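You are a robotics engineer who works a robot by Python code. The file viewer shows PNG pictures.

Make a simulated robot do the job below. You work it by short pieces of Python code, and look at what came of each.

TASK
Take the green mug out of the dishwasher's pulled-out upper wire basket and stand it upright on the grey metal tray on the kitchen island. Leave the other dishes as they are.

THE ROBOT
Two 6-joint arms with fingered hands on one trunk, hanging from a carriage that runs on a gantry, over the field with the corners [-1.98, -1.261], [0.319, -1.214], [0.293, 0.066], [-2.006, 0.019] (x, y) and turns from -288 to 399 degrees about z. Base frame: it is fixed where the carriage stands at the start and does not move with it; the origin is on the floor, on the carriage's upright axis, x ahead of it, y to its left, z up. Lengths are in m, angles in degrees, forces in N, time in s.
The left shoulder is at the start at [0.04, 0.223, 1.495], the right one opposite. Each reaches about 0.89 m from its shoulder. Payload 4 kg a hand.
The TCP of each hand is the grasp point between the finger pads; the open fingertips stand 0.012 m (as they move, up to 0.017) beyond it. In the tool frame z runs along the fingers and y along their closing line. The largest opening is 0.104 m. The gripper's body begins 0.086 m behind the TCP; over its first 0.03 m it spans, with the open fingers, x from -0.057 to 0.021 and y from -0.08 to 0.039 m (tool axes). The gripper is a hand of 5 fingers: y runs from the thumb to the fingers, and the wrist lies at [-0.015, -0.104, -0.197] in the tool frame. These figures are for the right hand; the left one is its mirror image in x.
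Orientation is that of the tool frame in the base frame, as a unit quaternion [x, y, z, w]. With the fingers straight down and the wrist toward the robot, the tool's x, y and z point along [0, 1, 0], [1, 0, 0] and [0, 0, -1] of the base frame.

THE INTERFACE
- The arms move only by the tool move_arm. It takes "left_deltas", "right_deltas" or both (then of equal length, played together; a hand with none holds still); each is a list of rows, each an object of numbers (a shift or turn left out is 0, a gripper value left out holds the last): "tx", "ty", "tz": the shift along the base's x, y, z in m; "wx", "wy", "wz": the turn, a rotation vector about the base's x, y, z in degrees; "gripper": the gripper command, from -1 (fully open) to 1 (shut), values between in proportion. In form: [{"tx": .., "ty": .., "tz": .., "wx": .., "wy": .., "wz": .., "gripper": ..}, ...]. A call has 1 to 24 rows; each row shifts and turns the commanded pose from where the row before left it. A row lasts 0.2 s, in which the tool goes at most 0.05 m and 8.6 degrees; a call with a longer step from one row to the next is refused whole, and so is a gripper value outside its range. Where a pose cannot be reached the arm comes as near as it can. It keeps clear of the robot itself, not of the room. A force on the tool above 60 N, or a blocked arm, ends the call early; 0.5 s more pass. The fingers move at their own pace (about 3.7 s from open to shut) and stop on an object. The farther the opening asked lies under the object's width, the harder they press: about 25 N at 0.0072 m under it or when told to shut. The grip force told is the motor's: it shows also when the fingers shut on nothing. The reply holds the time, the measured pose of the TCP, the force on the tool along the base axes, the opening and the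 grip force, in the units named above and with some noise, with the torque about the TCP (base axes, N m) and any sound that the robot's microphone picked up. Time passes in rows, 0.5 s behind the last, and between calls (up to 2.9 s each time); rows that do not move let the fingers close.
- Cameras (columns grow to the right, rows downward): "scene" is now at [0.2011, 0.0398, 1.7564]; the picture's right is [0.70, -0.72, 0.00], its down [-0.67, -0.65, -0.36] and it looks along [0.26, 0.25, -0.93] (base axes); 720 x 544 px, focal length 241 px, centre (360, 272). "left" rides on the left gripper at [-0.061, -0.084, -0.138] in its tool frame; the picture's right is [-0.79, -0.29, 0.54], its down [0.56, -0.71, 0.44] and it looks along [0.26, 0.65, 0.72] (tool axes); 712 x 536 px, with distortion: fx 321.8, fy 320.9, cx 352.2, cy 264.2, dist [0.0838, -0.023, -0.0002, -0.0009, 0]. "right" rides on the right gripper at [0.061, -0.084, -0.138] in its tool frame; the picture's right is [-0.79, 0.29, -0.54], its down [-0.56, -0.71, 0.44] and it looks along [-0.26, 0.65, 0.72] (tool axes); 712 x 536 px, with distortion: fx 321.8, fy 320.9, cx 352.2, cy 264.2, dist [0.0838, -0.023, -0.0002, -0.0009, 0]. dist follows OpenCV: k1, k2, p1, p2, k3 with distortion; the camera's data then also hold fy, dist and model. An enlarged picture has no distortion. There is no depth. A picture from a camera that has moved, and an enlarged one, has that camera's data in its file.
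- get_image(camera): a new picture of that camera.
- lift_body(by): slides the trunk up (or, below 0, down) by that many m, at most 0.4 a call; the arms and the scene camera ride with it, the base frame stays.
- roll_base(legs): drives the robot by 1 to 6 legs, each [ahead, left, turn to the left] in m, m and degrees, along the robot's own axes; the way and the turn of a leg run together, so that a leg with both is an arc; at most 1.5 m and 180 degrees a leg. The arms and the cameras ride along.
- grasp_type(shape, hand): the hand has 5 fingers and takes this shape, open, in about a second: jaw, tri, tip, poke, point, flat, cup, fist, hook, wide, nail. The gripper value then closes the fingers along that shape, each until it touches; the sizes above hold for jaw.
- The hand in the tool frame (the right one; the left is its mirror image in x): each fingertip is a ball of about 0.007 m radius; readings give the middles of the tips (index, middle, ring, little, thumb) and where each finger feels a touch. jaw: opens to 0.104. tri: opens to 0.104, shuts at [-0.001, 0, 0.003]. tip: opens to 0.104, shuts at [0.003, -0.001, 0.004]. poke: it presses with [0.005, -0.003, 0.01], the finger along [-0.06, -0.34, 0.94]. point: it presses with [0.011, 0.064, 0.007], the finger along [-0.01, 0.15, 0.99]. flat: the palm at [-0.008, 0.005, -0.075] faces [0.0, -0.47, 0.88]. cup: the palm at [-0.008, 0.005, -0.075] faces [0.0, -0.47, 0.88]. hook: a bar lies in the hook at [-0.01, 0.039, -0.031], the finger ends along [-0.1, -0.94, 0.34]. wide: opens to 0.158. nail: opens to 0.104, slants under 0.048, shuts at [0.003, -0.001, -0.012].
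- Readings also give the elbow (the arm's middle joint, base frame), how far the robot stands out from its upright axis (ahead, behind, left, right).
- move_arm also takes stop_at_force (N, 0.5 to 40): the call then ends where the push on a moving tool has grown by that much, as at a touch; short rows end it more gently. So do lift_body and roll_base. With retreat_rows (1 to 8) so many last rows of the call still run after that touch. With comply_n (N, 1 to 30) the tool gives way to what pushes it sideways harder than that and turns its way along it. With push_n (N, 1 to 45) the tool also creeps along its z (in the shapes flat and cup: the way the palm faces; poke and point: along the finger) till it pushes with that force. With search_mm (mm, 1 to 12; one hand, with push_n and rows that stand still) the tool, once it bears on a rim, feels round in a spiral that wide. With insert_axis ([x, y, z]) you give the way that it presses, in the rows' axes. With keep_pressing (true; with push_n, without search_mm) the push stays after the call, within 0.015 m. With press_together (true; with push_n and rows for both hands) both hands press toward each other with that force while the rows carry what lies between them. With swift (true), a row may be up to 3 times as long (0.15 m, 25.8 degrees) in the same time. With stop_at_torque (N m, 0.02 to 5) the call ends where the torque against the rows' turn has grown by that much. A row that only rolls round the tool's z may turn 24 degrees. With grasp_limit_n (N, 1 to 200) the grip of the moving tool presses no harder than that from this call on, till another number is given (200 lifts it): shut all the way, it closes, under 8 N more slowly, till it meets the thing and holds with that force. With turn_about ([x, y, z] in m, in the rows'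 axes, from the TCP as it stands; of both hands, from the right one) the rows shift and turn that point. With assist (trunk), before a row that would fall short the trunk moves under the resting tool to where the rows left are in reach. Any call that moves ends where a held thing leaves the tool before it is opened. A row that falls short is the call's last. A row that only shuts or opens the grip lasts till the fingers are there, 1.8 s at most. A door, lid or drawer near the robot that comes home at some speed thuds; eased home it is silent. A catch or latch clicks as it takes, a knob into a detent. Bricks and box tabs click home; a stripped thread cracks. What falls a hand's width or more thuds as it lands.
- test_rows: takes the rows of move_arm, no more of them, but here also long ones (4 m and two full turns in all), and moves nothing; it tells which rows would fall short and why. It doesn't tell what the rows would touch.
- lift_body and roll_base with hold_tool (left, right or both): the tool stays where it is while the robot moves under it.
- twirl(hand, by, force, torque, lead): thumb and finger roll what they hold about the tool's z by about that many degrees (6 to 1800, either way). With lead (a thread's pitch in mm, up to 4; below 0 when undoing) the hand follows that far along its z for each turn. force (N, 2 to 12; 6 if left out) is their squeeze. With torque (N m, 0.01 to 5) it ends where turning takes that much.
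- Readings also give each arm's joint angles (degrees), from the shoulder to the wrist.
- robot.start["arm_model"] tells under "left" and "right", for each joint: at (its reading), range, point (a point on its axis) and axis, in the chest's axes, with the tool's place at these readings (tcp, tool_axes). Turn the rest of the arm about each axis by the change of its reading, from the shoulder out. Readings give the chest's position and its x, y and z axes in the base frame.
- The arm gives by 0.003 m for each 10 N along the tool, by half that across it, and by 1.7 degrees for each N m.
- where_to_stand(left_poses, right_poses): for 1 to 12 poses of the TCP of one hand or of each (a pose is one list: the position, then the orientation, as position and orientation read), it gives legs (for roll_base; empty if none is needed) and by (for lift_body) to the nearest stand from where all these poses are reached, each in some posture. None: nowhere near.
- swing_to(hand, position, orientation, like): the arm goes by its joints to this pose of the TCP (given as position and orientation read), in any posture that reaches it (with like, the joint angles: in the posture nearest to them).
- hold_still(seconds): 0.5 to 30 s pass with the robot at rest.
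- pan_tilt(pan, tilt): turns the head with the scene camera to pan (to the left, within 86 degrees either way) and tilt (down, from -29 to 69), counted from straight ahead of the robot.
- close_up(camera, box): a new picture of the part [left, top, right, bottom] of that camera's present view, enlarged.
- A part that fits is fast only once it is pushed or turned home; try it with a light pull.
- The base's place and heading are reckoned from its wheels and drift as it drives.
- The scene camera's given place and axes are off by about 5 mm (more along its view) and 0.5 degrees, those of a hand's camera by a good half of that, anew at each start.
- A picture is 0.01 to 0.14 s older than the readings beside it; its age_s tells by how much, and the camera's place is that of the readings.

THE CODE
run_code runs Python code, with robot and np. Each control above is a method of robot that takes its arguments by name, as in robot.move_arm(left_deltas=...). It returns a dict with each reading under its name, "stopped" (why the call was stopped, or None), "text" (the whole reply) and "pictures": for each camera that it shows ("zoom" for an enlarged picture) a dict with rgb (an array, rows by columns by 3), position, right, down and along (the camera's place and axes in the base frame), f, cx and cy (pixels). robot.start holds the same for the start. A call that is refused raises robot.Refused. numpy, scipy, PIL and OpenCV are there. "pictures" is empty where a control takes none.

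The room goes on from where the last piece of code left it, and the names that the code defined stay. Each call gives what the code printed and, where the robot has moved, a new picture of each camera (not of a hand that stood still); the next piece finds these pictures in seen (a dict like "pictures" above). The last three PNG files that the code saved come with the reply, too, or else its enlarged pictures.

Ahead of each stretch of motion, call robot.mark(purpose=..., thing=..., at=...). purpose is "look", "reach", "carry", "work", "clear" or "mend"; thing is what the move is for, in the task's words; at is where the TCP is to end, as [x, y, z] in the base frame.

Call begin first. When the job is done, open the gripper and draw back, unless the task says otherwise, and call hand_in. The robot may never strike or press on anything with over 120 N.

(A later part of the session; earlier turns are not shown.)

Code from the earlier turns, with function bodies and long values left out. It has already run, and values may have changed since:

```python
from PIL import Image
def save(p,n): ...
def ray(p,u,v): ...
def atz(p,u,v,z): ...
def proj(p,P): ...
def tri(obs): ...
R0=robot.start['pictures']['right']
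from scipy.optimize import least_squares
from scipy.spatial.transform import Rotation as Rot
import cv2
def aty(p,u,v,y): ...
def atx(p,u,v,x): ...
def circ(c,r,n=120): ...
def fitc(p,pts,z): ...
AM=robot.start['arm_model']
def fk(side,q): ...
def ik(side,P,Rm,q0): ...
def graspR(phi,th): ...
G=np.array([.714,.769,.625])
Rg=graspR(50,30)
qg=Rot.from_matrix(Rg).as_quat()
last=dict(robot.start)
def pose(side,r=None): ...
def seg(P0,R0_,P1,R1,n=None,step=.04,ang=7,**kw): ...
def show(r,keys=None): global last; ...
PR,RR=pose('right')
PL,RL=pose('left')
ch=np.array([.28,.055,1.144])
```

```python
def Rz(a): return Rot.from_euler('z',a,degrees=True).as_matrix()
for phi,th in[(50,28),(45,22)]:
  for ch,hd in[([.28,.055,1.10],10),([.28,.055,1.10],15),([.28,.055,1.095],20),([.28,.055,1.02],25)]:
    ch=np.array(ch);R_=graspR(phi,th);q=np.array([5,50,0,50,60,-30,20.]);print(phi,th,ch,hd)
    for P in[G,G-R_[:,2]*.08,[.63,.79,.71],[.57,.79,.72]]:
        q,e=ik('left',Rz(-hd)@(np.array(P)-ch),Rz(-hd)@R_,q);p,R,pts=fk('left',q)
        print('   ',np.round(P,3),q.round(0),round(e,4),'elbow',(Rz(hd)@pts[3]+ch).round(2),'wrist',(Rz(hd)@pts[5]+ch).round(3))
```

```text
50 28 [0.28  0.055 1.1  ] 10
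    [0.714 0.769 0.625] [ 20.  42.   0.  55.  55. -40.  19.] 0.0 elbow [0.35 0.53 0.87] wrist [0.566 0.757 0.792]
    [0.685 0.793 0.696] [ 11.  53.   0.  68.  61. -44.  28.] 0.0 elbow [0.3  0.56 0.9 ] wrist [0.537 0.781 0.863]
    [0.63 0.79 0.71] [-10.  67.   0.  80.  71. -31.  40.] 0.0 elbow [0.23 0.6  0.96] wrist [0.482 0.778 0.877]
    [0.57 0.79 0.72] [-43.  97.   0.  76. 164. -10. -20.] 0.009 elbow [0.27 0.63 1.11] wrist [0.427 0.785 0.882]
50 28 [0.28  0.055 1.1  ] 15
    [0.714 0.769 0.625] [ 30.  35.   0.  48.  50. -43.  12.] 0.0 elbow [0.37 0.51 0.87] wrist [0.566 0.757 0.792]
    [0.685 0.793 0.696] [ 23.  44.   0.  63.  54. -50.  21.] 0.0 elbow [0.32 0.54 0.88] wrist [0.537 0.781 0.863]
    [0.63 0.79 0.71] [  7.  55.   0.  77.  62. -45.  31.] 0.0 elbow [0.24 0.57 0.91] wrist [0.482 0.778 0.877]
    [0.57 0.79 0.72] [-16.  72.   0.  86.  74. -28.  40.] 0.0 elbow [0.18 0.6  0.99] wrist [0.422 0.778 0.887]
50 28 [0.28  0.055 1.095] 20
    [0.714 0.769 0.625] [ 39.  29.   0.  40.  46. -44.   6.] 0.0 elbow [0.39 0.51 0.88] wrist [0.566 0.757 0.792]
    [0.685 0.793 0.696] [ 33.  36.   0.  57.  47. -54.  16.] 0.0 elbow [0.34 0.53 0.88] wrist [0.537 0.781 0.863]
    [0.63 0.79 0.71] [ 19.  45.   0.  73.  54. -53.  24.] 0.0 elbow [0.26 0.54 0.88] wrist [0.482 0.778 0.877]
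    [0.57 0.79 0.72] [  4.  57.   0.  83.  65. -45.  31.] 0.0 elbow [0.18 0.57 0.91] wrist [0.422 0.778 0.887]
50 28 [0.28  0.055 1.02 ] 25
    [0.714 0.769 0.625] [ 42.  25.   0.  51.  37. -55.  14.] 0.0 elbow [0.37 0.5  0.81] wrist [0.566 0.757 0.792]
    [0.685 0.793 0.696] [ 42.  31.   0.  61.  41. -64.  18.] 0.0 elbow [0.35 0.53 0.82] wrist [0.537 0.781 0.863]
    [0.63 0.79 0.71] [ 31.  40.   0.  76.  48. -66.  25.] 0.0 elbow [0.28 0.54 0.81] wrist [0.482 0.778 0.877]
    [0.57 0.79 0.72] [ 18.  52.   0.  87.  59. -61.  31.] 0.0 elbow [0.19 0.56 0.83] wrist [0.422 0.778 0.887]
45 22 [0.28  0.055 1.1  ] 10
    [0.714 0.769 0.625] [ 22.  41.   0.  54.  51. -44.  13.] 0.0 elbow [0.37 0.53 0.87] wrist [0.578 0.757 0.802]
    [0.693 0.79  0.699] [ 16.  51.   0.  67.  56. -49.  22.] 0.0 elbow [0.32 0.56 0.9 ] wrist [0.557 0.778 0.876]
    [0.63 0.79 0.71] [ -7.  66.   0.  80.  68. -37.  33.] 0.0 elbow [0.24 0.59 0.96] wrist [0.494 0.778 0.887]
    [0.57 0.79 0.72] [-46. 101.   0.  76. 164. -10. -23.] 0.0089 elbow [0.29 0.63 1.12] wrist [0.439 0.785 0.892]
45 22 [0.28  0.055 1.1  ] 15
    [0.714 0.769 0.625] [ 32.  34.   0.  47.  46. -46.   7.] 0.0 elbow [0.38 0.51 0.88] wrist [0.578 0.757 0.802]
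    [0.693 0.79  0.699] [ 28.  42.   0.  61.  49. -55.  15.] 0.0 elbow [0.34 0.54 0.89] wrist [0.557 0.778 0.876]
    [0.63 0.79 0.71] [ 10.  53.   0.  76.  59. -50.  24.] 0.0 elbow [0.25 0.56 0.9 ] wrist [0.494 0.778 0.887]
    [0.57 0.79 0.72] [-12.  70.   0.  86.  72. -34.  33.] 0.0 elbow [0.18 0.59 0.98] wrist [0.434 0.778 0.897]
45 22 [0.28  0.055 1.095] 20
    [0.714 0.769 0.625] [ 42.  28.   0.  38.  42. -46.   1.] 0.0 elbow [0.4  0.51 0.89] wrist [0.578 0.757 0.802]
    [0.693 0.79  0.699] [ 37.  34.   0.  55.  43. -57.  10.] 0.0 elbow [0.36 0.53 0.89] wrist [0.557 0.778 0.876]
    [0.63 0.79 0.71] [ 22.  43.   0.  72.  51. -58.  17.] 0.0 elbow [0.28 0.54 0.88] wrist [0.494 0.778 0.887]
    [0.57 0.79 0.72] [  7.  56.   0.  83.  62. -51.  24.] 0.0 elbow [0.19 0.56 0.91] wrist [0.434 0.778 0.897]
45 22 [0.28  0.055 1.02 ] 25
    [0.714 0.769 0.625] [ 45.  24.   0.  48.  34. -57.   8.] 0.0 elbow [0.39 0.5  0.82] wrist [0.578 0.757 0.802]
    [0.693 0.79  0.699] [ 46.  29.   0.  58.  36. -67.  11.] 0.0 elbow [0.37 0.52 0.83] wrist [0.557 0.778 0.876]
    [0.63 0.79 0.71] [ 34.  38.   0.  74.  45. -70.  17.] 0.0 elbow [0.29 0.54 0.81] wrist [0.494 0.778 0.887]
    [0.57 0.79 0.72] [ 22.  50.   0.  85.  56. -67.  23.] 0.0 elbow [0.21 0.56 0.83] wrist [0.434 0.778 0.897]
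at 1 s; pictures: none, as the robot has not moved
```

```python
Rg=graspR(50,28)
def jpath(side,q0,q1,n,ch,hd=0):
    out=[]
    for s_ in np.linspace(0,1,n+1):
        p,R,_=fk(side,np.array(q0)+s_*(np.array(q1)-np.array(q0)));out.append((Rz(hd)@p+ch,Rz(hd)@R))
    return out
def rows_of(path):
    rows=[]
    for a,b in zip(path[:-1],path[1:]): rows+=seg(*a,*b,n=1)
    return rows
def mx(rows): return max(np.linalg.norm([r.get(k,0) for k in('tx','ty','tz')]) for r in rows),max(np.linalg.norm([r.get(k,0) for k in('wx','wy','wz')]) for r in rows)
ch0=np.array([0,0,1.4942])
PA=Rz(-20)@np.array([.555-.275,.78-.055,0])+[0,0,1.01];RA=Rz(-20)@Rg
n=14
rowsL=seg(PL,RL,PA,RA,n=n)
q=AM['left']['at']
for s_ in np.linspace(0,1,6):
    Ri=Rot.from_rotvec(s_*Rot.from_matrix(RA@RL.T).as_rotvec()).as_matrix()@RL
    q,e=ik('left',PL+s_*(PA-PL)-ch0,Ri,q);print(q.round(0),round(e,4))
pr=jpath('right',AM['right']['at'],[-38,22,0,130,155,55,-160],n,ch0)
print([p[0].round(2) for p in pr[::2]],pr[-1][1]);rowsR=rows_of(pr);print(mx(rowsL),mx(rowsR),PA)
print(robot.test_rows(left_deltas=rowsL,right_deltas=rowsR)['text'])
```

```text
[-44.  30.   0. 124.   7. -42.  25.] 0.0
[-39.  42.   0. 117.  14. -37.  37.] 0.0
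[-32.  48.   0. 109.  26. -33.  40.] 0.0
[-22.  50.   0. 100.  41. -33.  35.] 0.0
[ -9.  49.   0.  87.  54. -35.  26.] 0.0
[  7.  46.   0.  69.  65. -40.  15.] 0.0
[array([0.62, 0.01, 0.98]), array([ 0.59, -0.08,  0.94]), array([ 0.54, -0.15,  0.91]), array([ 0.48, -0.22,  0.9 ]), array([ 0.43, -0.27,  0.91]), array([ 0.38, -0.3 ,  0.93]), array([ 0.33, -0.32,  0.96]), array([ 0.29, -0.33,  0.99])] [[ 0.0715  0.9908  0.1148]
 [ 0.871  -0.0059 -0.4912]
 [-0.4861  0.1351 -0.8634]]
(np.float64(0.023739218496519294), np.float64(2.9182688273252855)) (np.float64(0.04989068629102146), np.float64(3.46785685619651)) [0.5111 0.5855 1.01  ]
every row is in reach
left fingertips at the last pose, as now bent (base frame): [[0.567, 0.605, 1.013], [0.559, 0.621, 1.002], [0.549, 0.638, 0.996], [0.53, 0.662, 1.0], [0.461, 0.555, 1.009]]
right fingertips at the last pose, as now bent (base frame): [[0.344, -0.318, 0.99], [0.343, -0.337, 0.999], [0.341, -0.353, 1.013], [0.334, -0.365, 1.039], [0.227, -0.326, 0.98]]
at 1 s; pictures: scene
```

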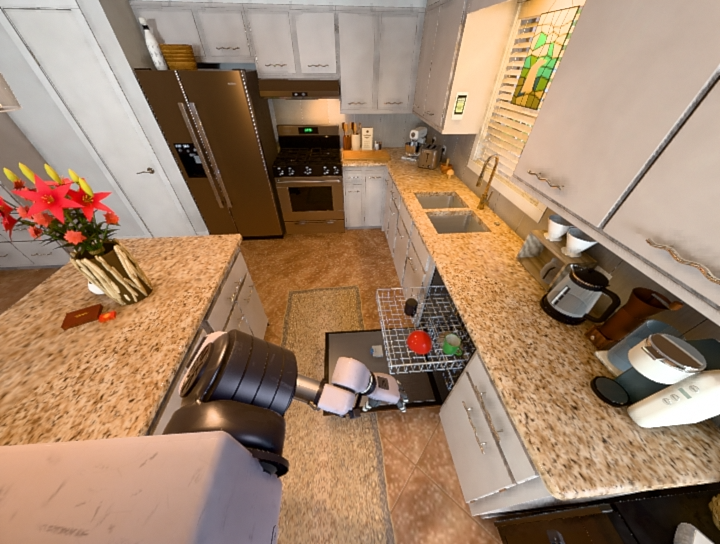

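```python
n=15
rowsL=seg(PL,RL,PA,RA,n=n)
q0=np.array(AM['right']['at'])
for qt in([-35,45,0,138,150,45,-150],[-40,55,0,135,155,50,-150]):
    pr=[]
    for s_ in np.linspace(0,1,n+1):
        w=np.array([s_**1.3,s_,0,1-(1-s_)**1.6,s_,s_,s_]);p,R,pts=fk('right',q0+w*(np.array(qt)-q0));pr.append((p+ch0,R))
    print([p[0].round(2) for p in pr[::3]],pr[-1][1],pts[3]+ch0,pts[5]+ch0);rowsR=rows_of(pr);print(mx(rowsR))
    print(robot.test_rows(left_deltas=rowsL,right_deltas=rowsR)['text'])
```

```text
[array([0.62, 0.01, 0.98]), array([ 0.66, -0.17,  1.05]), array([ 0.61, -0.29,  1.11]), array([ 0.54, -0.34,  1.15]), array([ 0.47, -0.34,  1.15]), array([ 0.38, -0.34,  1.12])] [[-0.0328  0.8184  0.5737]
 [ 0.781   0.3791 -0.4962]
 [-0.6236  0.4318 -0.6517]] [-0.0748 -0.4664  1.2775] [ 0.1864 -0.2948  1.2104]
(np.float64(0.07316736948417703), np.float64(8.484596824146443))
every row is in reach
left fingertips at the last pose, as now bent (base frame): [[0.567, 0.605, 1.013], [0.558, 0.622, 1.003], [0.548, 0.639, 0.996], [0.53, 0.663, 1.001], [0.46, 0.556, 1.009]]
right fingertips at the last pose, as now bent (base frame): [[0.433, -0.312, 1.134], [0.435, -0.329, 1.147], [0.434, -0.343, 1.163], [0.421, -0.355, 1.188], [0.337, -0.365, 1.091]]
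[array([0.62, 0.01, 0.98]), array([ 0.65, -0.19,  1.04]), array([ 0.59, -0.32,  1.08]), array([ 0.52, -0.37,  1.11]), array([ 0.44, -0.38,  1.11]), array([ 0.35, -0.39,  1.08])] [[-0.1565  0.8865  0.4355]
 [ 0.7066  0.4086 -0.5777]
 [-0.6901  0.2173 -0.6903]] [-0.0637 -0.5049  1.3236] [ 0.1702 -0.3263  1.2001]
(np.float64(0.07631463327949298), np.float64(8.129073080846538))
every row is in reach
left fingertips at the last pose, as now bent (base frame): [[0.567, 0.605, 1.013], [0.558, 0.622, 1.003], [0.548, 0.639, 0.996], [0.53, 0.663, 1.001], [0.46, 0.556, 1.009]]
right fingertips at the last pose, as now bent (base frame): [[0.397, -0.357, 1.08], [0.402, -0.372, 1.094], [0.403, -0.385, 1.111], [0.396, -0.393, 1.139], [0.295, -0.412, 1.063]]
at 1 s; pictures: scene
```

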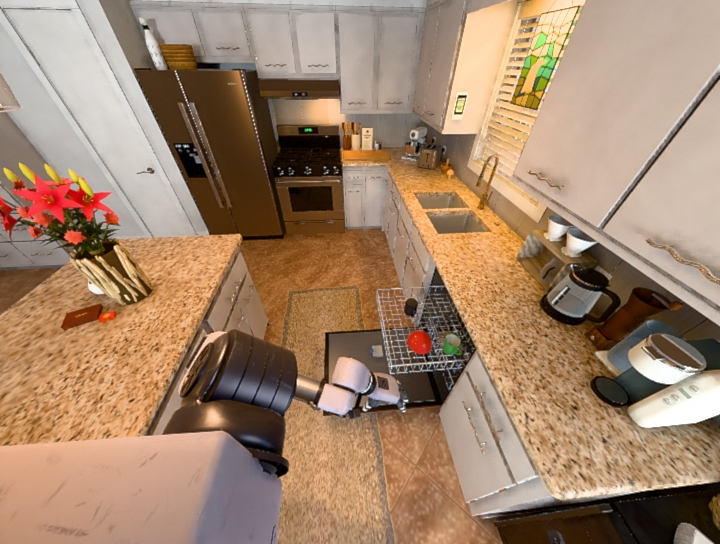

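```python
qt=np.array([-43,42,0,139,152,48,-152.])
dense=[]
for s_ in np.linspace(0,1,301):
    w=np.array([s_,s_,0,1-(1-s_)**1.6,s_,s_,s_]);p,R,pts=fk('right',q0+w*(qt-q0));dense.append((p+ch0,R))
def resample(dense,n):
    L=np.r_[0,np.cumsum([np.linalg.norm(b[0]-a[0]) for a,b in zip(dense[:-1],dense[1:])])]
    return [dense[int(np.argmin(abs(L-l)))] for l in np.linspace(0,L[-1],n+1)]
n=14;pr=resample(dense,n);rowsR=rows_of(pr);rowsL=seg(PL,RL,PA,RA,n=n)
print([p[0].round(2) for p in pr[::2]],mx(rowsR))
t=robot.test_rows(left_deltas=rowsL,right_deltas=rowsR)['text'];print(t)
def leg_to(x,y,h):
    x0,y0,h0=last['robot x, y, heading'];d=(Rz(-h0)@[x-x0,y-y0,0])[:2];t=np.radians(h-h0)
    M=np.array([[np.sin(t),-(1-np.cos(t))],[1-np.cos(t),np.sin(t)]])/t if abs(t)>1e-4 else np.eye(2)
    return [*map(float,np.linalg.solve(M,d)),float(h-h0)]
if t.startswith('every'):
    robot.mark(purpose='reach',thing='green mug',at=[.555,.78,1.01])
    r=robot.move_arm(left_deltas=rowsL,right_deltas=rowsR);show(r);P_A=r['pictures']
    if not r['stopped']:
        lg=leg_to(.275,.055,20);print(lg)
        r=robot.roll_base(legs=[lg]);show(r)
```

```text
[array([0.62, 0.01, 0.98]), array([ 0.62, -0.07,  0.98]), array([ 0.61, -0.15,  0.99]), array([ 0.57, -0.22,  1.  ]), array([ 0.53, -0.28,  1.03]), array([ 0.47, -0.32,  1.06]), array([ 0.4 , -0.33,  1.08]), array([ 0.32, -0.34,  1.07])] (np.float64(0.040937336489014986), np.float64(6.7274687280587955))
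every row is in reach
left fingertips at the last pose, as now bent (base frame): [[0.567, 0.605, 1.013], [0.559, 0.621, 1.002], [0.549, 0.638, 0.996], [0.53, 0.662, 1.0], [0.461, 0.555, 1.009]]
right fingertips at the last pose, as now bent (base frame): [[0.371, -0.311, 1.078], [0.374, -0.328, 1.09], [0.374, -0.343, 1.105], [0.365, -0.354, 1.132], [0.266, -0.356, 1.051]]
stopped None
left_position [0.5107, 0.5854, 1.0087]
left_orientation [0.486, 0.84, -0.124, 0.208]
left_force [0.7, 0.4, 1.5]
left_ft_torque [0.01, 0.05, -0.01]
left_gripper_width 0.1036
left_grip_force 0.1
left_joint angles [7.1, 45.7, 0.0, 68.7, 65.0, -40.2, 14.2]
left_elbow [0.1032, 0.4693, 1.2578]
right_position [0.3167, -0.3345, 1.0682]
right_elbow [-0.1143, -0.4504, 1.2876]
robot x, y, heading [-0.0001, 0.0046, -0.2]
chest position [-0.0006, 0.0001, 1.4942]
stands out [0.578, 0.189, 0.68, 0.531]
[0.2811224762470034, 0.002364038909441394, 20.2]
stopped None
left_position [0.5494, 0.7806, 1.0096]
left_orientation [0.328, 0.913, -0.084, 0.227]
left_force [-0.3, -0.1, 0.8]
left_ft_torque [-0.02, 0.02, -0.03]
left_gripper_width 0.1036
left_grip_force 0.1
left_joint angles [7.0, 45.7, 0.0, 68.9, 64.8, -40.1, 14.4]
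left_elbow [0.2073, 0.5261, 1.2601]
right_position [0.6914, -0.1488, 1.0679]
right_elbow [0.3307, -0.4081, 1.2874]
robot x, y, heading [0.2788, 0.0547, 20.5]
chest position [0.2758, 0.0535, 1.4948]
stands out [0.579, 0.189, 0.68, 0.531]
at 7 s; pictures: scene, right, left
```

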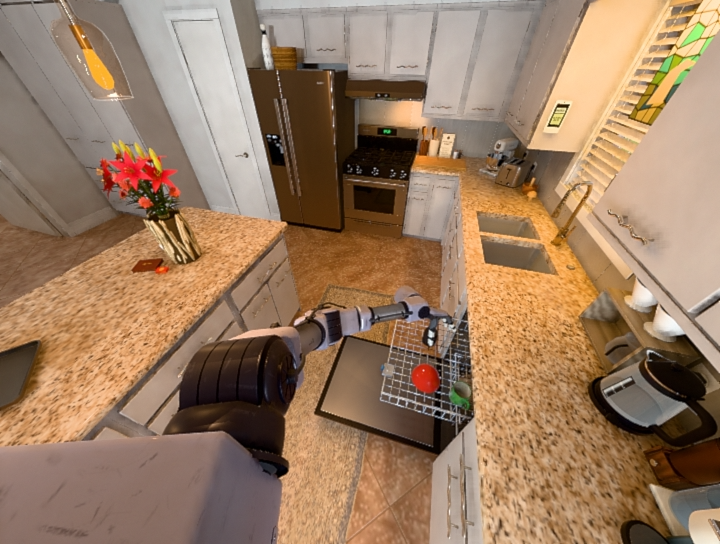

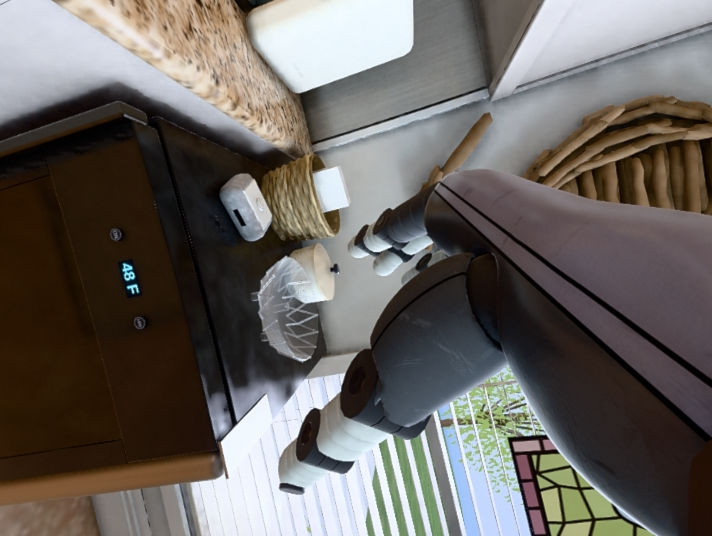

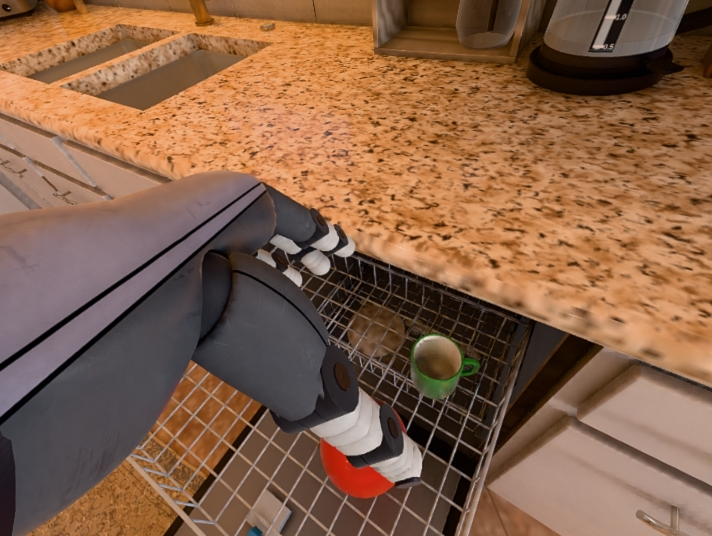

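```python
S2=seen['scene'];L2=seen['left'];R2=seen['right']
a1=robot.close_up(camera='left',box=[380,315,510,413])['pictures']['zoom'];save(a1,'a1.png')
a2=robot.close_up(camera='scene',box=[405,358,485,418])['pictures']['zoom'];save(a2,'a2.png')
a3=robot.close_up(camera='scene',box=[0,310,160,450])['pictures']['zoom'];save(a3,'a3.png')
for z in(.87,.885,.9):
    print(z,atz(L2,360,252,z),atz(L2,540,320,z),atz(L2,710,388,z),atz(S2,474,420,z),atz(S2,468,320,z))
print('tray',atz(S2,40,340,.93),atz(S2,21,402,.93),atz(S2,0,353,.93))
```

```text
0.87 [0.6979 0.8887 0.87  ] [0.7037 0.6902 0.87  ] [0.7035 0.5741 0.87  ] [0.6945 0.5632 0.87  ] [0.6886 0.9945 0.87  ]
0.885 [0.687  0.8802 0.885 ] [0.6925 0.6919 0.885 ] [0.6923 0.5819 0.885 ] [0.6897 0.5571 0.885 ] [0.684  0.9814 0.885 ]
0.9 [0.6762 0.8716 0.9   ] [0.6813 0.6936 0.9   ] [0.6811 0.5896 0.9   ] [0.685  0.5511 0.9   ] [0.6793 0.9684 0.9   ]
tray [-0.9977  0.3411  0.93  ] [-0.7691  0.1638  0.93  ] [-1.0758  0.2578  0.93  ]
at 7 s; pictures: a1.png, a2.png, a3.png
```

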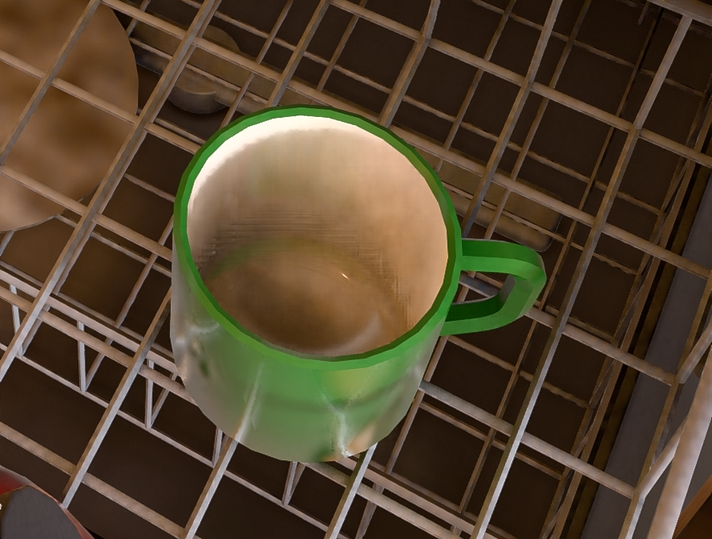

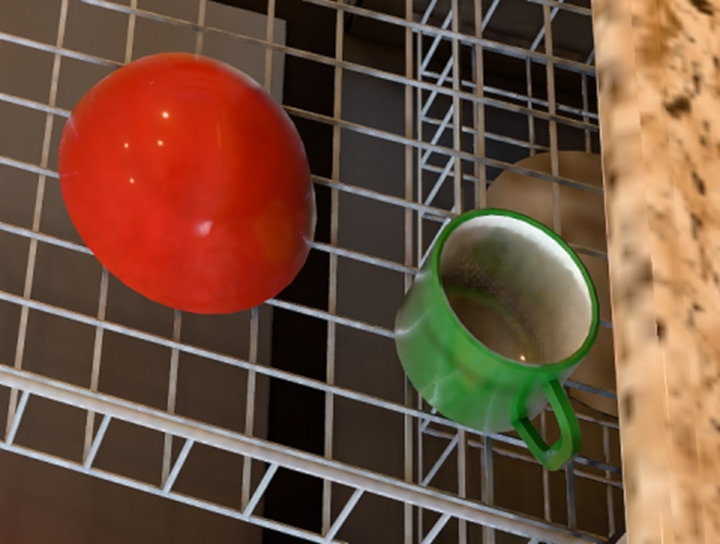

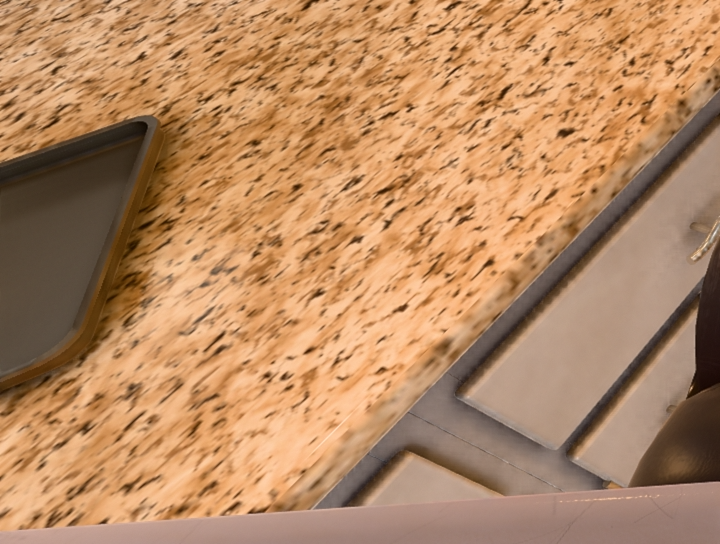

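```python
rim_a1=[(174,215),(200,150),(245,116),(300,104),(370,118),(430,165),(462,245),(445,315),(395,357),(335,371),(260,355),(197,295)]
rim_a2=[(432,255),(450,221),(490,208),(545,226),(585,268),(599,318),(580,361),(538,375),(485,355),(445,308)]
for z in(.64,.655,.67,.685): print(z,fitc(a1,rim_a1,z),fitc(a2,rim_a2,z))
for z in(.56,.57,.58,.59): print('bot',z,fitc(a1,[(171,335),(185,390),(235,440),(310,462),(375,445),(412,400)],z))
print('handle',atz(a1,540,262,.64))
print('fridge front',tri([(R0,337,243),(R2,116,235)]),tri([(R0,393,282),(R2,140,323)]))
```

```text
0.64 (array([0.7271, 0.7809, 0.042 ]), np.float64(0.0006809969940688859)) (array([0.7218, 0.7714, 0.041 ]), np.float64(0.0011517571215006045))
0.655 (array([0.7202, 0.7792, 0.0408]), np.float64(0.0006613263710629411)) (array([0.7176, 0.7639, 0.0405]), np.float64(0.0011367407314478994))
0.67 (array([0.7133, 0.7776, 0.0396]), np.float64(0.0006416557480340354)) (array([0.7135, 0.7563, 0.04  ]), np.float64(0.0011217243413879016))
0.685 (array([0.7064, 0.7759, 0.0383]), np.float64(0.0006219851251286906)) (array([0.7093, 0.7488, 0.0394]), np.float64(0.001106707951349116))
bot 0.56 (array([0.726 , 0.7807, 0.0406]), np.float64(0.0004985735530522312))
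bot 0.57 (array([0.722 , 0.7797, 0.0399]), np.float64(0.0004902542879669652))
bot 0.58 (array([0.718 , 0.7788, 0.0393]), np.float64(0.00048193502296514645))
bot 0.59 (array([0.714 , 0.7778, 0.0386]), np.float64(0.0004736157578637684))
handle [0.7507 0.7221 0.64  ]
fridge front (array([ 0.8744, -0.024 ,  0.7631]), [0.0008, 0.0008]) (array([ 0.873 , -0.1353,  0.767 ]), [0.0005, 0.0005])
at 7 s; pictures: none, as the robot has not moved
```

```python
robot.mark(purpose='reach',thing='green mug',at=[.55,.78,.76])
r=robot.lift_body(by=-0.15,hold_tool='left');show(r)
if not r['stopped']:
    r=robot.lift_body(by=-0.25);show(r)
```

```text
stopped None
left_position [0.5495, 0.7809, 1.0101]
left_orientation [0.328, 0.913, -0.084, 0.227]
left_force [-0.6, 0.6, 0.3]
left_ft_torque [0.01, 0.01, 0.0]
left_gripper_width 0.1036
left_grip_force 0.1
left_joint angles [-4.8, 67.9, 0.0, 91.3, 68.8, -40.7, 40.1]
left_elbow [0.1412, 0.5809, 1.2131]
right_position [0.6932, -0.1482, 0.9201]
right_elbow [0.3339, -0.4081, 1.1371]
robot x, y, heading [0.2785, 0.0533, 20.7]
chest position [0.2768, 0.054, 1.3448]
stands out [0.578, 0.188, 0.68, 0.531]
stopped None
left_position [0.5499, 0.781, 0.7603]
left_orientation [0.328, 0.913, -0.084, 0.228]
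left_force [-0.8, -0.4, -0.4]
left_ft_torque [-0.01, 0.02, 0.02]
left_gripper_width 0.1036
left_grip_force 0.1
left_joint angles [-4.7, 67.8, 0.0, 91.3, 68.8, -40.8, 40.1]
left_elbow [0.1446, 0.5813, 0.9624]
right_position [0.6912, -0.1492, 0.6691]
right_elbow [0.3303, -0.4089, 0.8871]
robot x, y, heading [0.2785, 0.0534, 20.7]
chest position [0.2765, 0.0539, 1.0939]
stands out [0.579, 0.189, 0.68, 0.531]
at 13 s; pictures: scene, right, left
```

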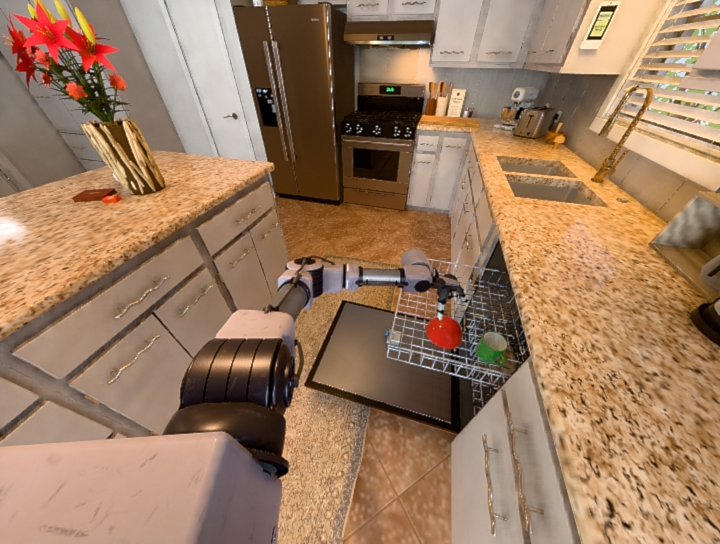

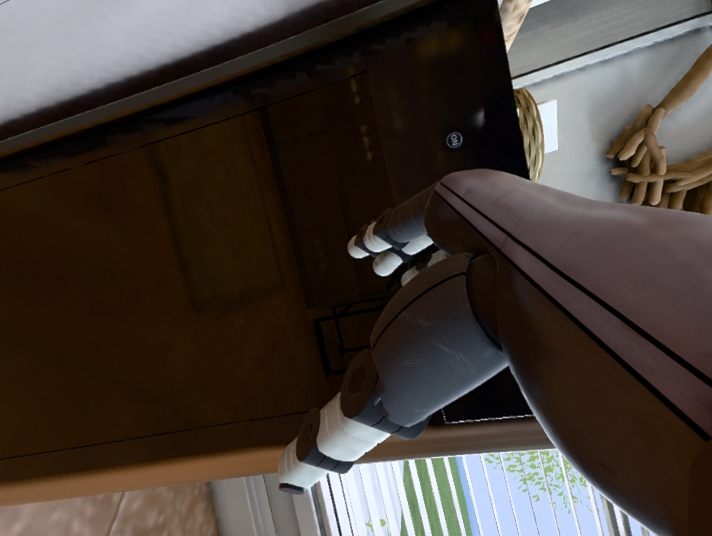

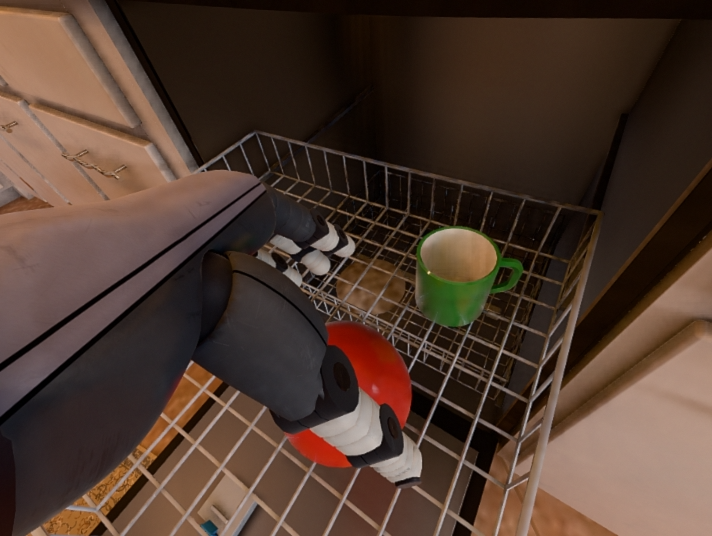

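```python
S3=seen['scene'];L3=seen['left']
b1=robot.close_up(camera='left',box=[385,212,555,340])['pictures']['zoom'];save(b1,'b1.png')
b2=robot.close_up(camera='scene',box=[370,240,560,390])['pictures']['zoom'];save(b2,'b2.png')
print('top edge',atx(L3,400,16,.72),atx(L3,650,19,.72),atx(L3,400,16,.76))
```

```text
top edge [0.72   0.8476 0.8468] [0.72   0.7175 0.8481] [0.76   0.869  0.8358]
at 13 s; pictures: b1.png, b2.png
```

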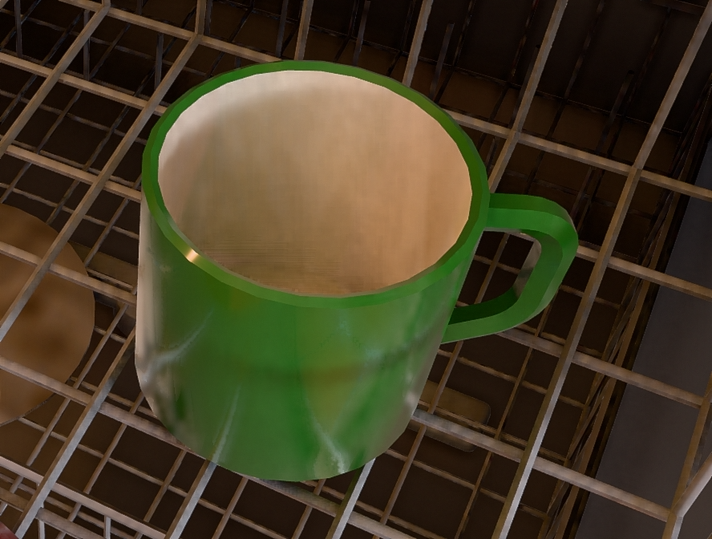

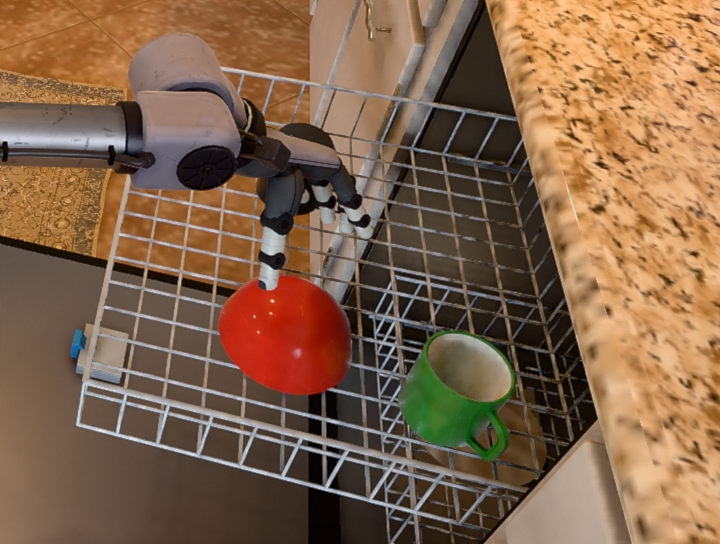

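```python
rim_b1=[(141,175),(158,122),(205,83),(290,60),(370,72),(440,106),(478,152),(490,200),(472,252),(420,289),(335,307),(260,297),(195,266),(155,222)]
def fitmulti(obs,x0):
    def f(w):
        return np.concatenate([np.linalg.norm(np.array([atz(p,*q,w[2])[:2] for q in pts])-w[:2],axis=1)-w[3] for p,pts in obs])
    s=least_squares(f,x0);return s.x,np.abs(s.fun).max()
M,e=fitmulti([(a1,rim_a1),(b1,rim_b1)],[.72,.78,.655,.04]);print(M,e)
for z in(.56,.57,.58): print('bot',z,fitc(b1,[(140,392),(165,432),(215,465),(290,481),(350,470),(400,438)],z))
print('scene',fitc(b2,[(423,352),(455,329),(495,345),(516,380),(490,406),(445,390)],M[2]))
PL,RL=pose('left')
tips=np.array(last['left_fingertips'])@RL.T+PL
print(tips,proj(b2,tips))
print('thumb seen',atz(b2,268,281,tips[4,2]),'index seen',atz(b2,365,233,tips[0,2]))
print(proj(L3,tips))
```

```text
[0.7223 0.7798 0.6502 0.0412] 0.0005401503618329209
bot 0.56 (array([0.7293, 0.7819, 0.0425]), np.float64(0.0004354272123934383))
bot 0.57 (array([0.7225, 0.7802, 0.0412]), np.float64(0.00042301126696764335))
bot 0.58 (array([0.7156, 0.7786, 0.04  ]), np.float64(0.00041059532152469547))
scene (array([0.7201, 0.771 , 0.0417]), np.float64(0.0006353218889793358))
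[[0.5952 0.8191 0.7625]
 [0.5819 0.8304 0.752 ]
 [0.5663 0.8441 0.7455]
 [0.5409 0.8597 0.7495]
 [0.5127 0.7346 0.7589]] [[365.2775 223.9326]
 [347.2688 219.5479]
 [328.5626 210.4569]
 [303.2447 191.0402]
 [270.1219 275.1949]]
thumb seen [0.5113 0.7274 0.7589] index seen [0.5946 0.8073 0.7625]
[[344.7698 245.7026]
 [321.4506 263.7289]
 [293.0568 278.3892]
 [247.1175 292.8852]
 [403.1101 454.8685]]
at 13 s; pictures: none, as the robot has not moved
```

```python
Rg=graspR(50.6,28)
G=np.array([M[0]+.002,M[1]-.0015,.617])
W1=G-Rg[:,2]*.07
def bez(Ps,R0_,R1,n):
    Ps=np.array(Ps,float);w=Rot.from_matrix(R1@R0_.T).as_rotvec();pts=[]
    for s_ in np.linspace(0,1,601):
        Q=Ps.copy()
        while len(Q)>1: Q=Q[:-1]*(1-s_)+Q[1:]*s_
        pts.append((Q[0],None))
    pts=resample(pts,n)
    return [(p[0],Rot.from_rotvec(w*i/n).as_matrix()@R0_) for i,p in enumerate(pts)]
path=bez([PL,W1-Rg[:,2]*.06,W1],RL,Rg,8);rows=rows_of(path);print(mx(rows),W1)
t=robot.test_rows(left_deltas=rows+seg(W1,Rg,G,Rg,n=4))['text'];print(t)
if t.startswith('every'):
    robot.mark(purpose='reach',thing='green mug',at=G.tolist())
    r=robot.move_arm(left_deltas=rows);show(r)
    c1=robot.close_up(camera='scene',box=[390,260,560,390])['pictures']['zoom'];save(c1,'c1.png')
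    def overlay(p,curves,name):
        im=np.ascontiguousarray(p['rgb']).copy()
        for c in curves:
            for u,v in proj(p,c): cv2.circle(im,(int(round(u)),int(round(v))),1,(0,255,255),-1)
        Image.fromarray(im).save(name)
    overlay(r['pictures']['left'],[circ(M[:3],M[3],50),circ([M[0],M[1],.57],M[3],50)],'o1.png')
```

```text
(np.float64(0.022635422050080442), np.float64(0.038282389256198805)) [0.6989 0.7992 0.6788]
left hand would fall short: row 12 (row 12: the arm is stretched; short by 0.014 m and 0.0 degrees; the last pose is in reach with the trunk moved by -0.15 m; with assist the robot looks for a place from which the rows are in reach)
left fingertips at the last pose, as now bent (base frame): [[0.769, 0.816, 0.618], [0.755, 0.828, 0.608], [0.74, 0.841, 0.601], [0.714, 0.857, 0.606], [0.687, 0.732, 0.614]]
at 13 s; pictures: scene
```

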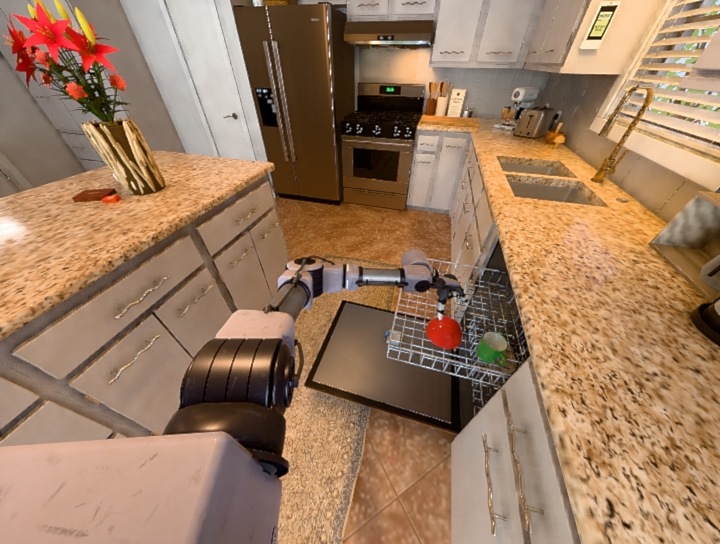

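```python
chN=np.array(last['chest position']);hd=last['robot x, y, heading'][2]
for phi,th in[(58,28),(62,28),(65,30),(62,24)]:
    R_=graspR(phi,th);h=Rz(phi-90)[:,0];G_=np.array([M[0],M[1],.619])+.002*h;W_=G_-R_[:,2]*.07
    q,e=ik('left',Rz(-hd)@(G_-chN),Rz(-hd)@R_,[35,30,0,45,45,-45,10]);pts=fk('left',q)[2]
    print(phi,th,q.round(0),'wrist',(Rz(hd)@pts[5]+chN).round(3),'cam',(G_+R_@[-.061,-.084,-.138]).round(3))
    print(robot.test_rows(left_deltas=rows_of(bez([PL,W_-R_[:,2]*.06,W_],RL,R_,8))+seg(W_,R_,G_,R_,n=4))['text'])
```

```text
58 28 [ 44.  25.   0.  32.  37. -37.  14.] wrist [0.579 0.746 0.786] cam [0.67  0.713 0.769]
every row is in reach
left fingertips at the last pose, as now bent (base frame): [[0.763, 0.822, 0.62], [0.748, 0.832, 0.609], [0.731, 0.843, 0.603], [0.704, 0.855, 0.608], [0.693, 0.728, 0.616]]
62 28 [ 41.  24.   0.  36.  30. -37.  24.] wrist [0.582 0.736 0.786] cam [0.675 0.71  0.769]
every row is in reach
left fingertips at the last pose, as now bent (base frame): [[0.76, 0.825, 0.62], [0.745, 0.834, 0.609], [0.727, 0.844, 0.603], [0.699, 0.854, 0.608], [0.696, 0.726, 0.616]]
65 30 [ 39.  24.   0.  39.  29. -35.  30.] wrist [0.579 0.732 0.782] cam [0.674 0.71  0.769]
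every row is in reach
left fingertips at the last pose, as now bent (base frame): [[0.757, 0.827, 0.62], [0.742, 0.835, 0.609], [0.724, 0.844, 0.602], [0.695, 0.853, 0.606], [0.699, 0.725, 0.616]]
62 24 [ 42.  23.   0.  36.  24. -38.  27.] wrist [0.592 0.731 0.793] cam [0.684 0.705 0.77 ]
every row is in reach
left fingertips at the last pose, as now bent (base frame): [[0.76, 0.825, 0.619], [0.744, 0.835, 0.61], [0.726, 0.845, 0.605], [0.698, 0.855, 0.612], [0.696, 0.727, 0.616]]
at 13 s; pictures: scene
```

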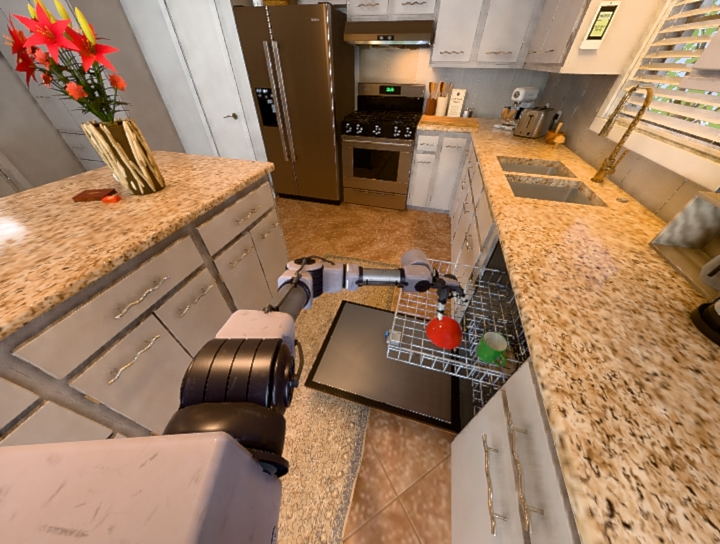

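```python
Rg=graspR(62,30);G=np.array([M[0],M[1],.618])+.002*Rz(-28)[:,0];W1=G-Rg[:,2]*.07
rows=rows_of(bez([PL,W1-Rg[:,2]*.05,W1],RL,Rg,8))
def overlay(p,curves,name):
    im=np.ascontiguousarray(p['rgb']).copy()
    for c in curves:
        for u,v in proj(p,c): cv2.circle(im,(int(round(u)),int(round(v))),1,(0,255,255),-1)
    Image.fromarray(im).save(name)
robot.mark(purpose='reach',thing='green mug',at=G.tolist())
r=robot.move_arm(left_deltas=rows);show(r)
c1=robot.close_up(camera='scene',box=[390,260,560,390])['pictures']['zoom'];save(c1,'c1.png')
L4=robot.get_image(camera='left')['pictures']['left']
overlay(L4,[circ(M[:3],M[3],50),circ([M[0],M[1],.57],M[3],50)],'o1.png')
```

```text
stopped None
left_position [0.6928, 0.7972, 0.6771]
left_orientation [0.234, 0.937, -0.062, 0.253]
left_force [-0.2, -0.7, -0.2]
left_ft_torque [0.0, 0.0, -0.03]
left_gripper_width 0.1036
left_grip_force 0.2
left_joint angles [32.7, 31.3, 0.0, 55.7, 35.2, -46.9, 31.2]
left_elbow [0.3475, 0.5065, 0.8631]
right_position [0.6912, -0.1489, 0.6688]
right_elbow [0.3303, -0.4089, 0.8871]
robot x, y, heading [0.2785, 0.0534, 20.7]
chest position [0.2764, 0.054, 1.0938]
stands out [0.714, 0.189, 0.638, 0.53]
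at 16 s; pictures: scene, left, c1.png, o1.png
```

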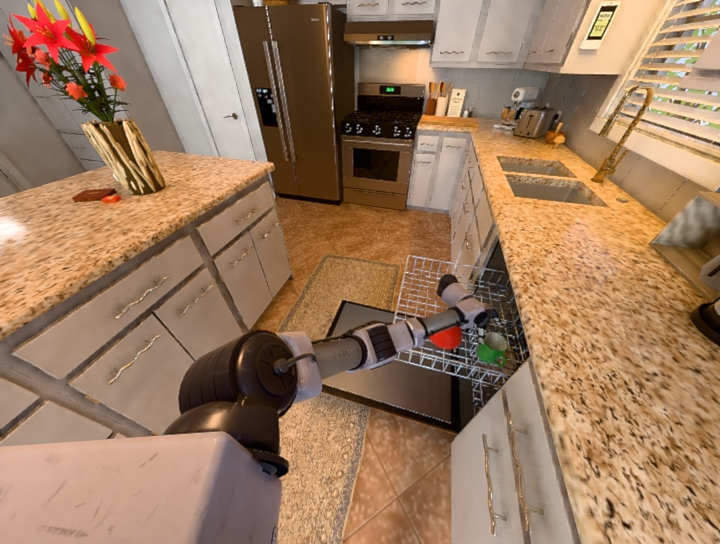

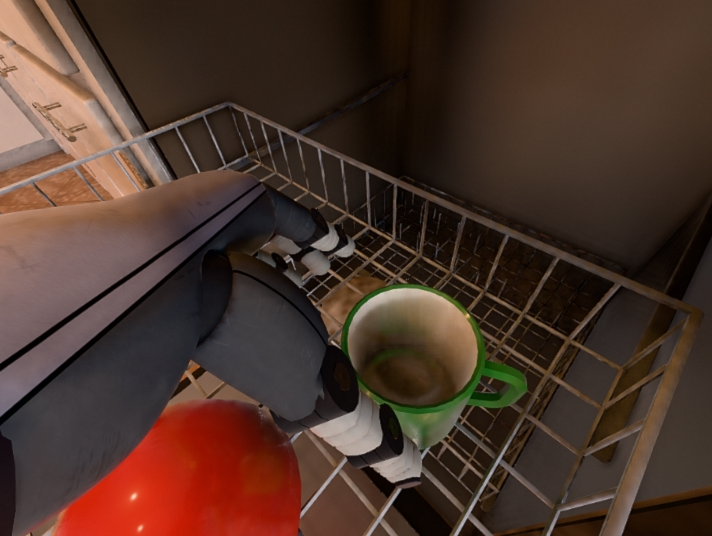

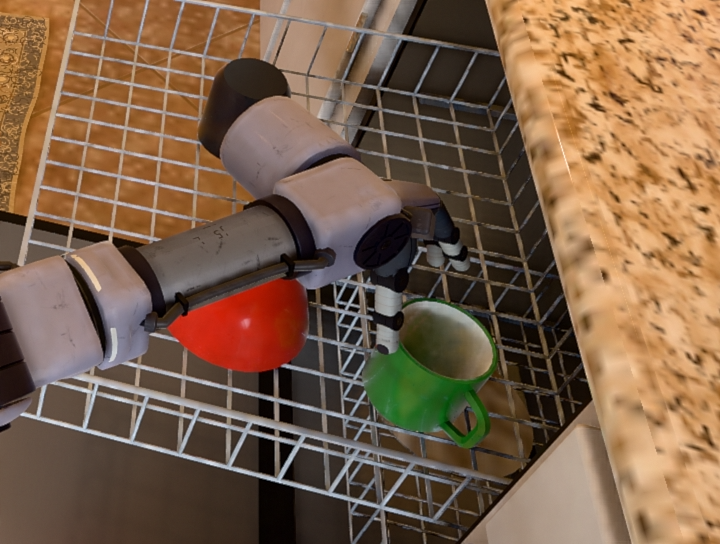

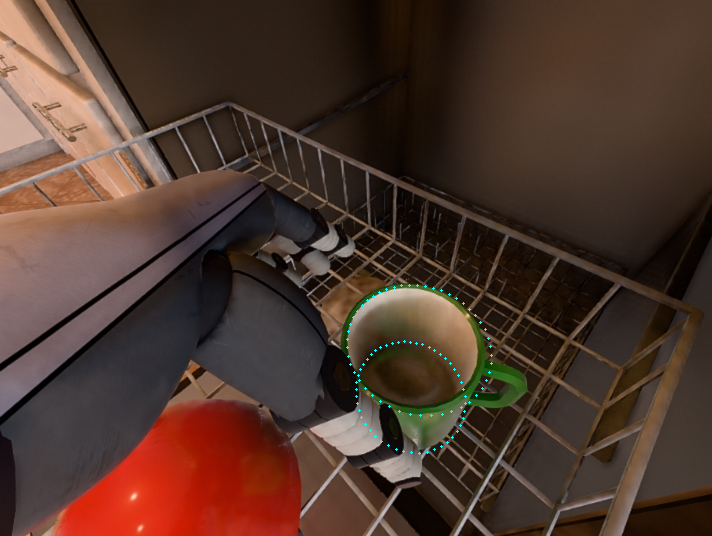

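```python
c,e=fitc(L4,[(342,340),(360,301),(405,284),(455,301),(485,355),(470,393),(425,413),(380,402)],M[2]);print(c,e)
C=np.array([c[0],c[1]])*.7+M[:2]*.3
G=np.r_[C,.618]+.002*Rz(-28)[:,0]
rows=seg(W1,Rg,G,Rg,n=6)
r=robot.move_arm(left_deltas=rows,stop_at_force=6);show(r);L5=r['pictures']['left'];save(L5,'l5.png');print(G)
if not r['stopped']:
    r=robot.move_arm(left_deltas=[{'gripper':1},{},{}],grasp_limit_n=20);show(r);print(r['text'])
    c2=robot.close_up(camera='scene',box=[430,300,540,383])['pictures']['zoom'];save(c2,'c2.png')
```

```text
[0.7207 0.7826 0.041 ] 0.0004766864036897592
stopped None
left_position [0.7219, 0.7815, 0.6182]
left_orientation [0.232, 0.937, -0.061, 0.253]
left_force [-0.9, 0.3, 1.0]
left_ft_torque [0.03, -0.02, -0.04]
left_gripper_width 0.1038
left_grip_force 0.1
left_joint angles [41.5, 25.2, 0.0, 34.8, 35.4, -35.2, 21.3]
left_elbow [0.3996, 0.4937, 0.8784]
right_position [0.6911, -0.1491, 0.6687]
right_elbow [0.3303, -0.4089, 0.8871]
robot x, y, heading [0.2784, 0.0533, 20.7]
chest position [0.2763, 0.0539, 1.0939]
stands out [0.736, 0.189, 0.614, 0.53]
Traceback (most recent call last):
  File "code22", line 6, in <module>
    r=robot.move_arm(left_deltas=rows,stop_at_force=6);show(r);L5=r['pictures']['left'];save(L5,'l5.png');print(G)
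                                                                  ~~~~~~~~~~~~~^^^^^^^^
KeyError: 'left'
at 19 s; pictures: scene, left
```

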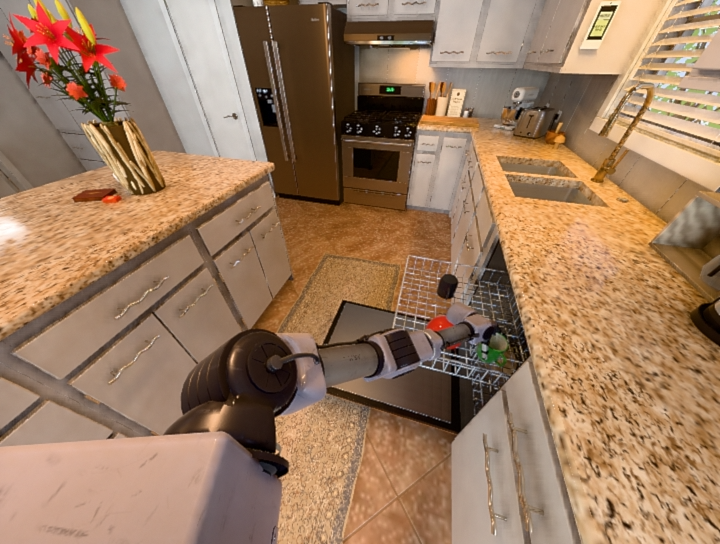

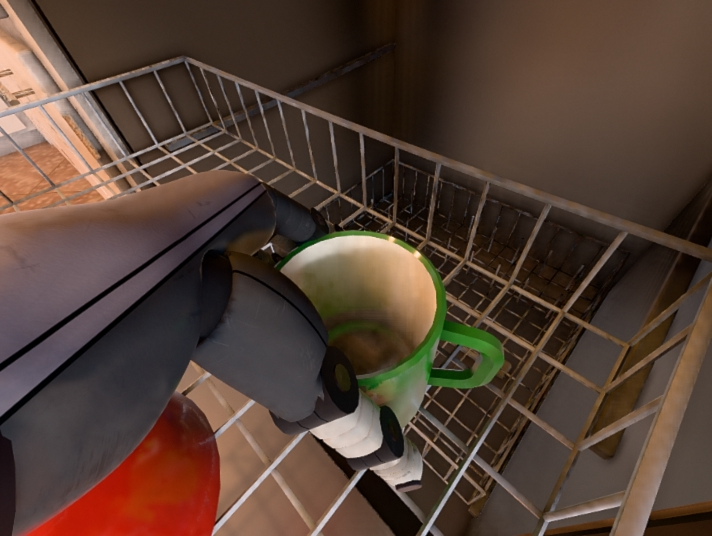

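```python
L5=seen['left']
print(fitc(L5,[(277,266),(310,241),(355,231),(405,243),(438,275),(446,305),(430,350),(395,377),(362,388)],M[2]))
r=robot.move_arm(left_deltas=[{'gripper':1}],grasp_limit_n=22);show(r,['stopped']);print(r['text'])
c2=robot.close_up(camera='scene',box=[430,300,540,383])['pictures']['zoom'];save(c2,'c2.png')
```

```text
(array([0.7205, 0.7826, 0.0414]), np.float64(0.0003786921971867252))
stopped None
t: 20.7
left_position: [0.7246, 0.7816, 0.6196]
left_orientation: [0.233, 0.937, -0.061, 0.251]
left_force: [-2.5, -0.9, 5.7]
left_mean force: [-1.5, 0.23, 2.67]
left_ft_torque: [0.12, -0.08, -0.02]
left_gripper_width: 0.0888
left_grip_force: 22.0
left_shape: jaw
left_fingertips: [[-0.0113, 0.0544, 0.0045], [0.0097, 0.0433, 0.0037], [0.0299, 0.046, -0.0006], [0.0534, 0.0443, -0.0138], [0.0012, -0.0474, 0.005]]
left_touch: [[-0.0115, 0.0388, -0.0308], [0.0091, 0.038, 0.0049], -, -, [-0.0039, -0.0369, -0.0359]]
left_joint angles: [41.6, 25.1, 0.0, 34.8, 34.6, -35.3, 21.8]
left_elbow: [0.4031, 0.4909, 0.8819]
right_position: [0.6914, -0.1487, 0.6686]
right_orientation: [0.439, 0.828, -0.009, 0.35]
right_force: [-0.5, -0.5, 0.4]
right_mean force: [0.15, 0.21, 0.11]
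right_ft_torque: [0.03, -0.01, -0.02]
right_gripper_width: 0.1041
right_grip_force: 0.1
right_shape: jaw
right_fingertips: [[0.0112, 0.0577, 0.0031], [-0.01, 0.0588, 0.004], [-0.0307, 0.0584, 0.0002], [-0.0552, 0.0547, -0.0183], [-0.0001, -0.0587, 0.0024]]
right_joint angles: [-43.0, 41.5, 0.0, 138.9, 151.9, 47.8, -152.4]
right_elbow: [0.3303, -0.4089, 0.8871]
left joints allow a turn about the tool's z of: [10.0, -30.0]
trunk travel left (down, up): [-0.348, 0.452]
robot x, y, heading: [0.2785, 0.0533, 20.7]
stands out: [0.735, 0.189, 0.614, 0.53]
chest position: [0.2765, 0.0542, 1.0939]
chest axes: [[0.936, 0.3519, 0.0001], [-0.3519, 0.936, 0.0004], [0.0, -0.0004, 1.0]]
head pan, tilt: [86.0, 42.0]
at 21 s; pictures: scene, left, c2.png
```

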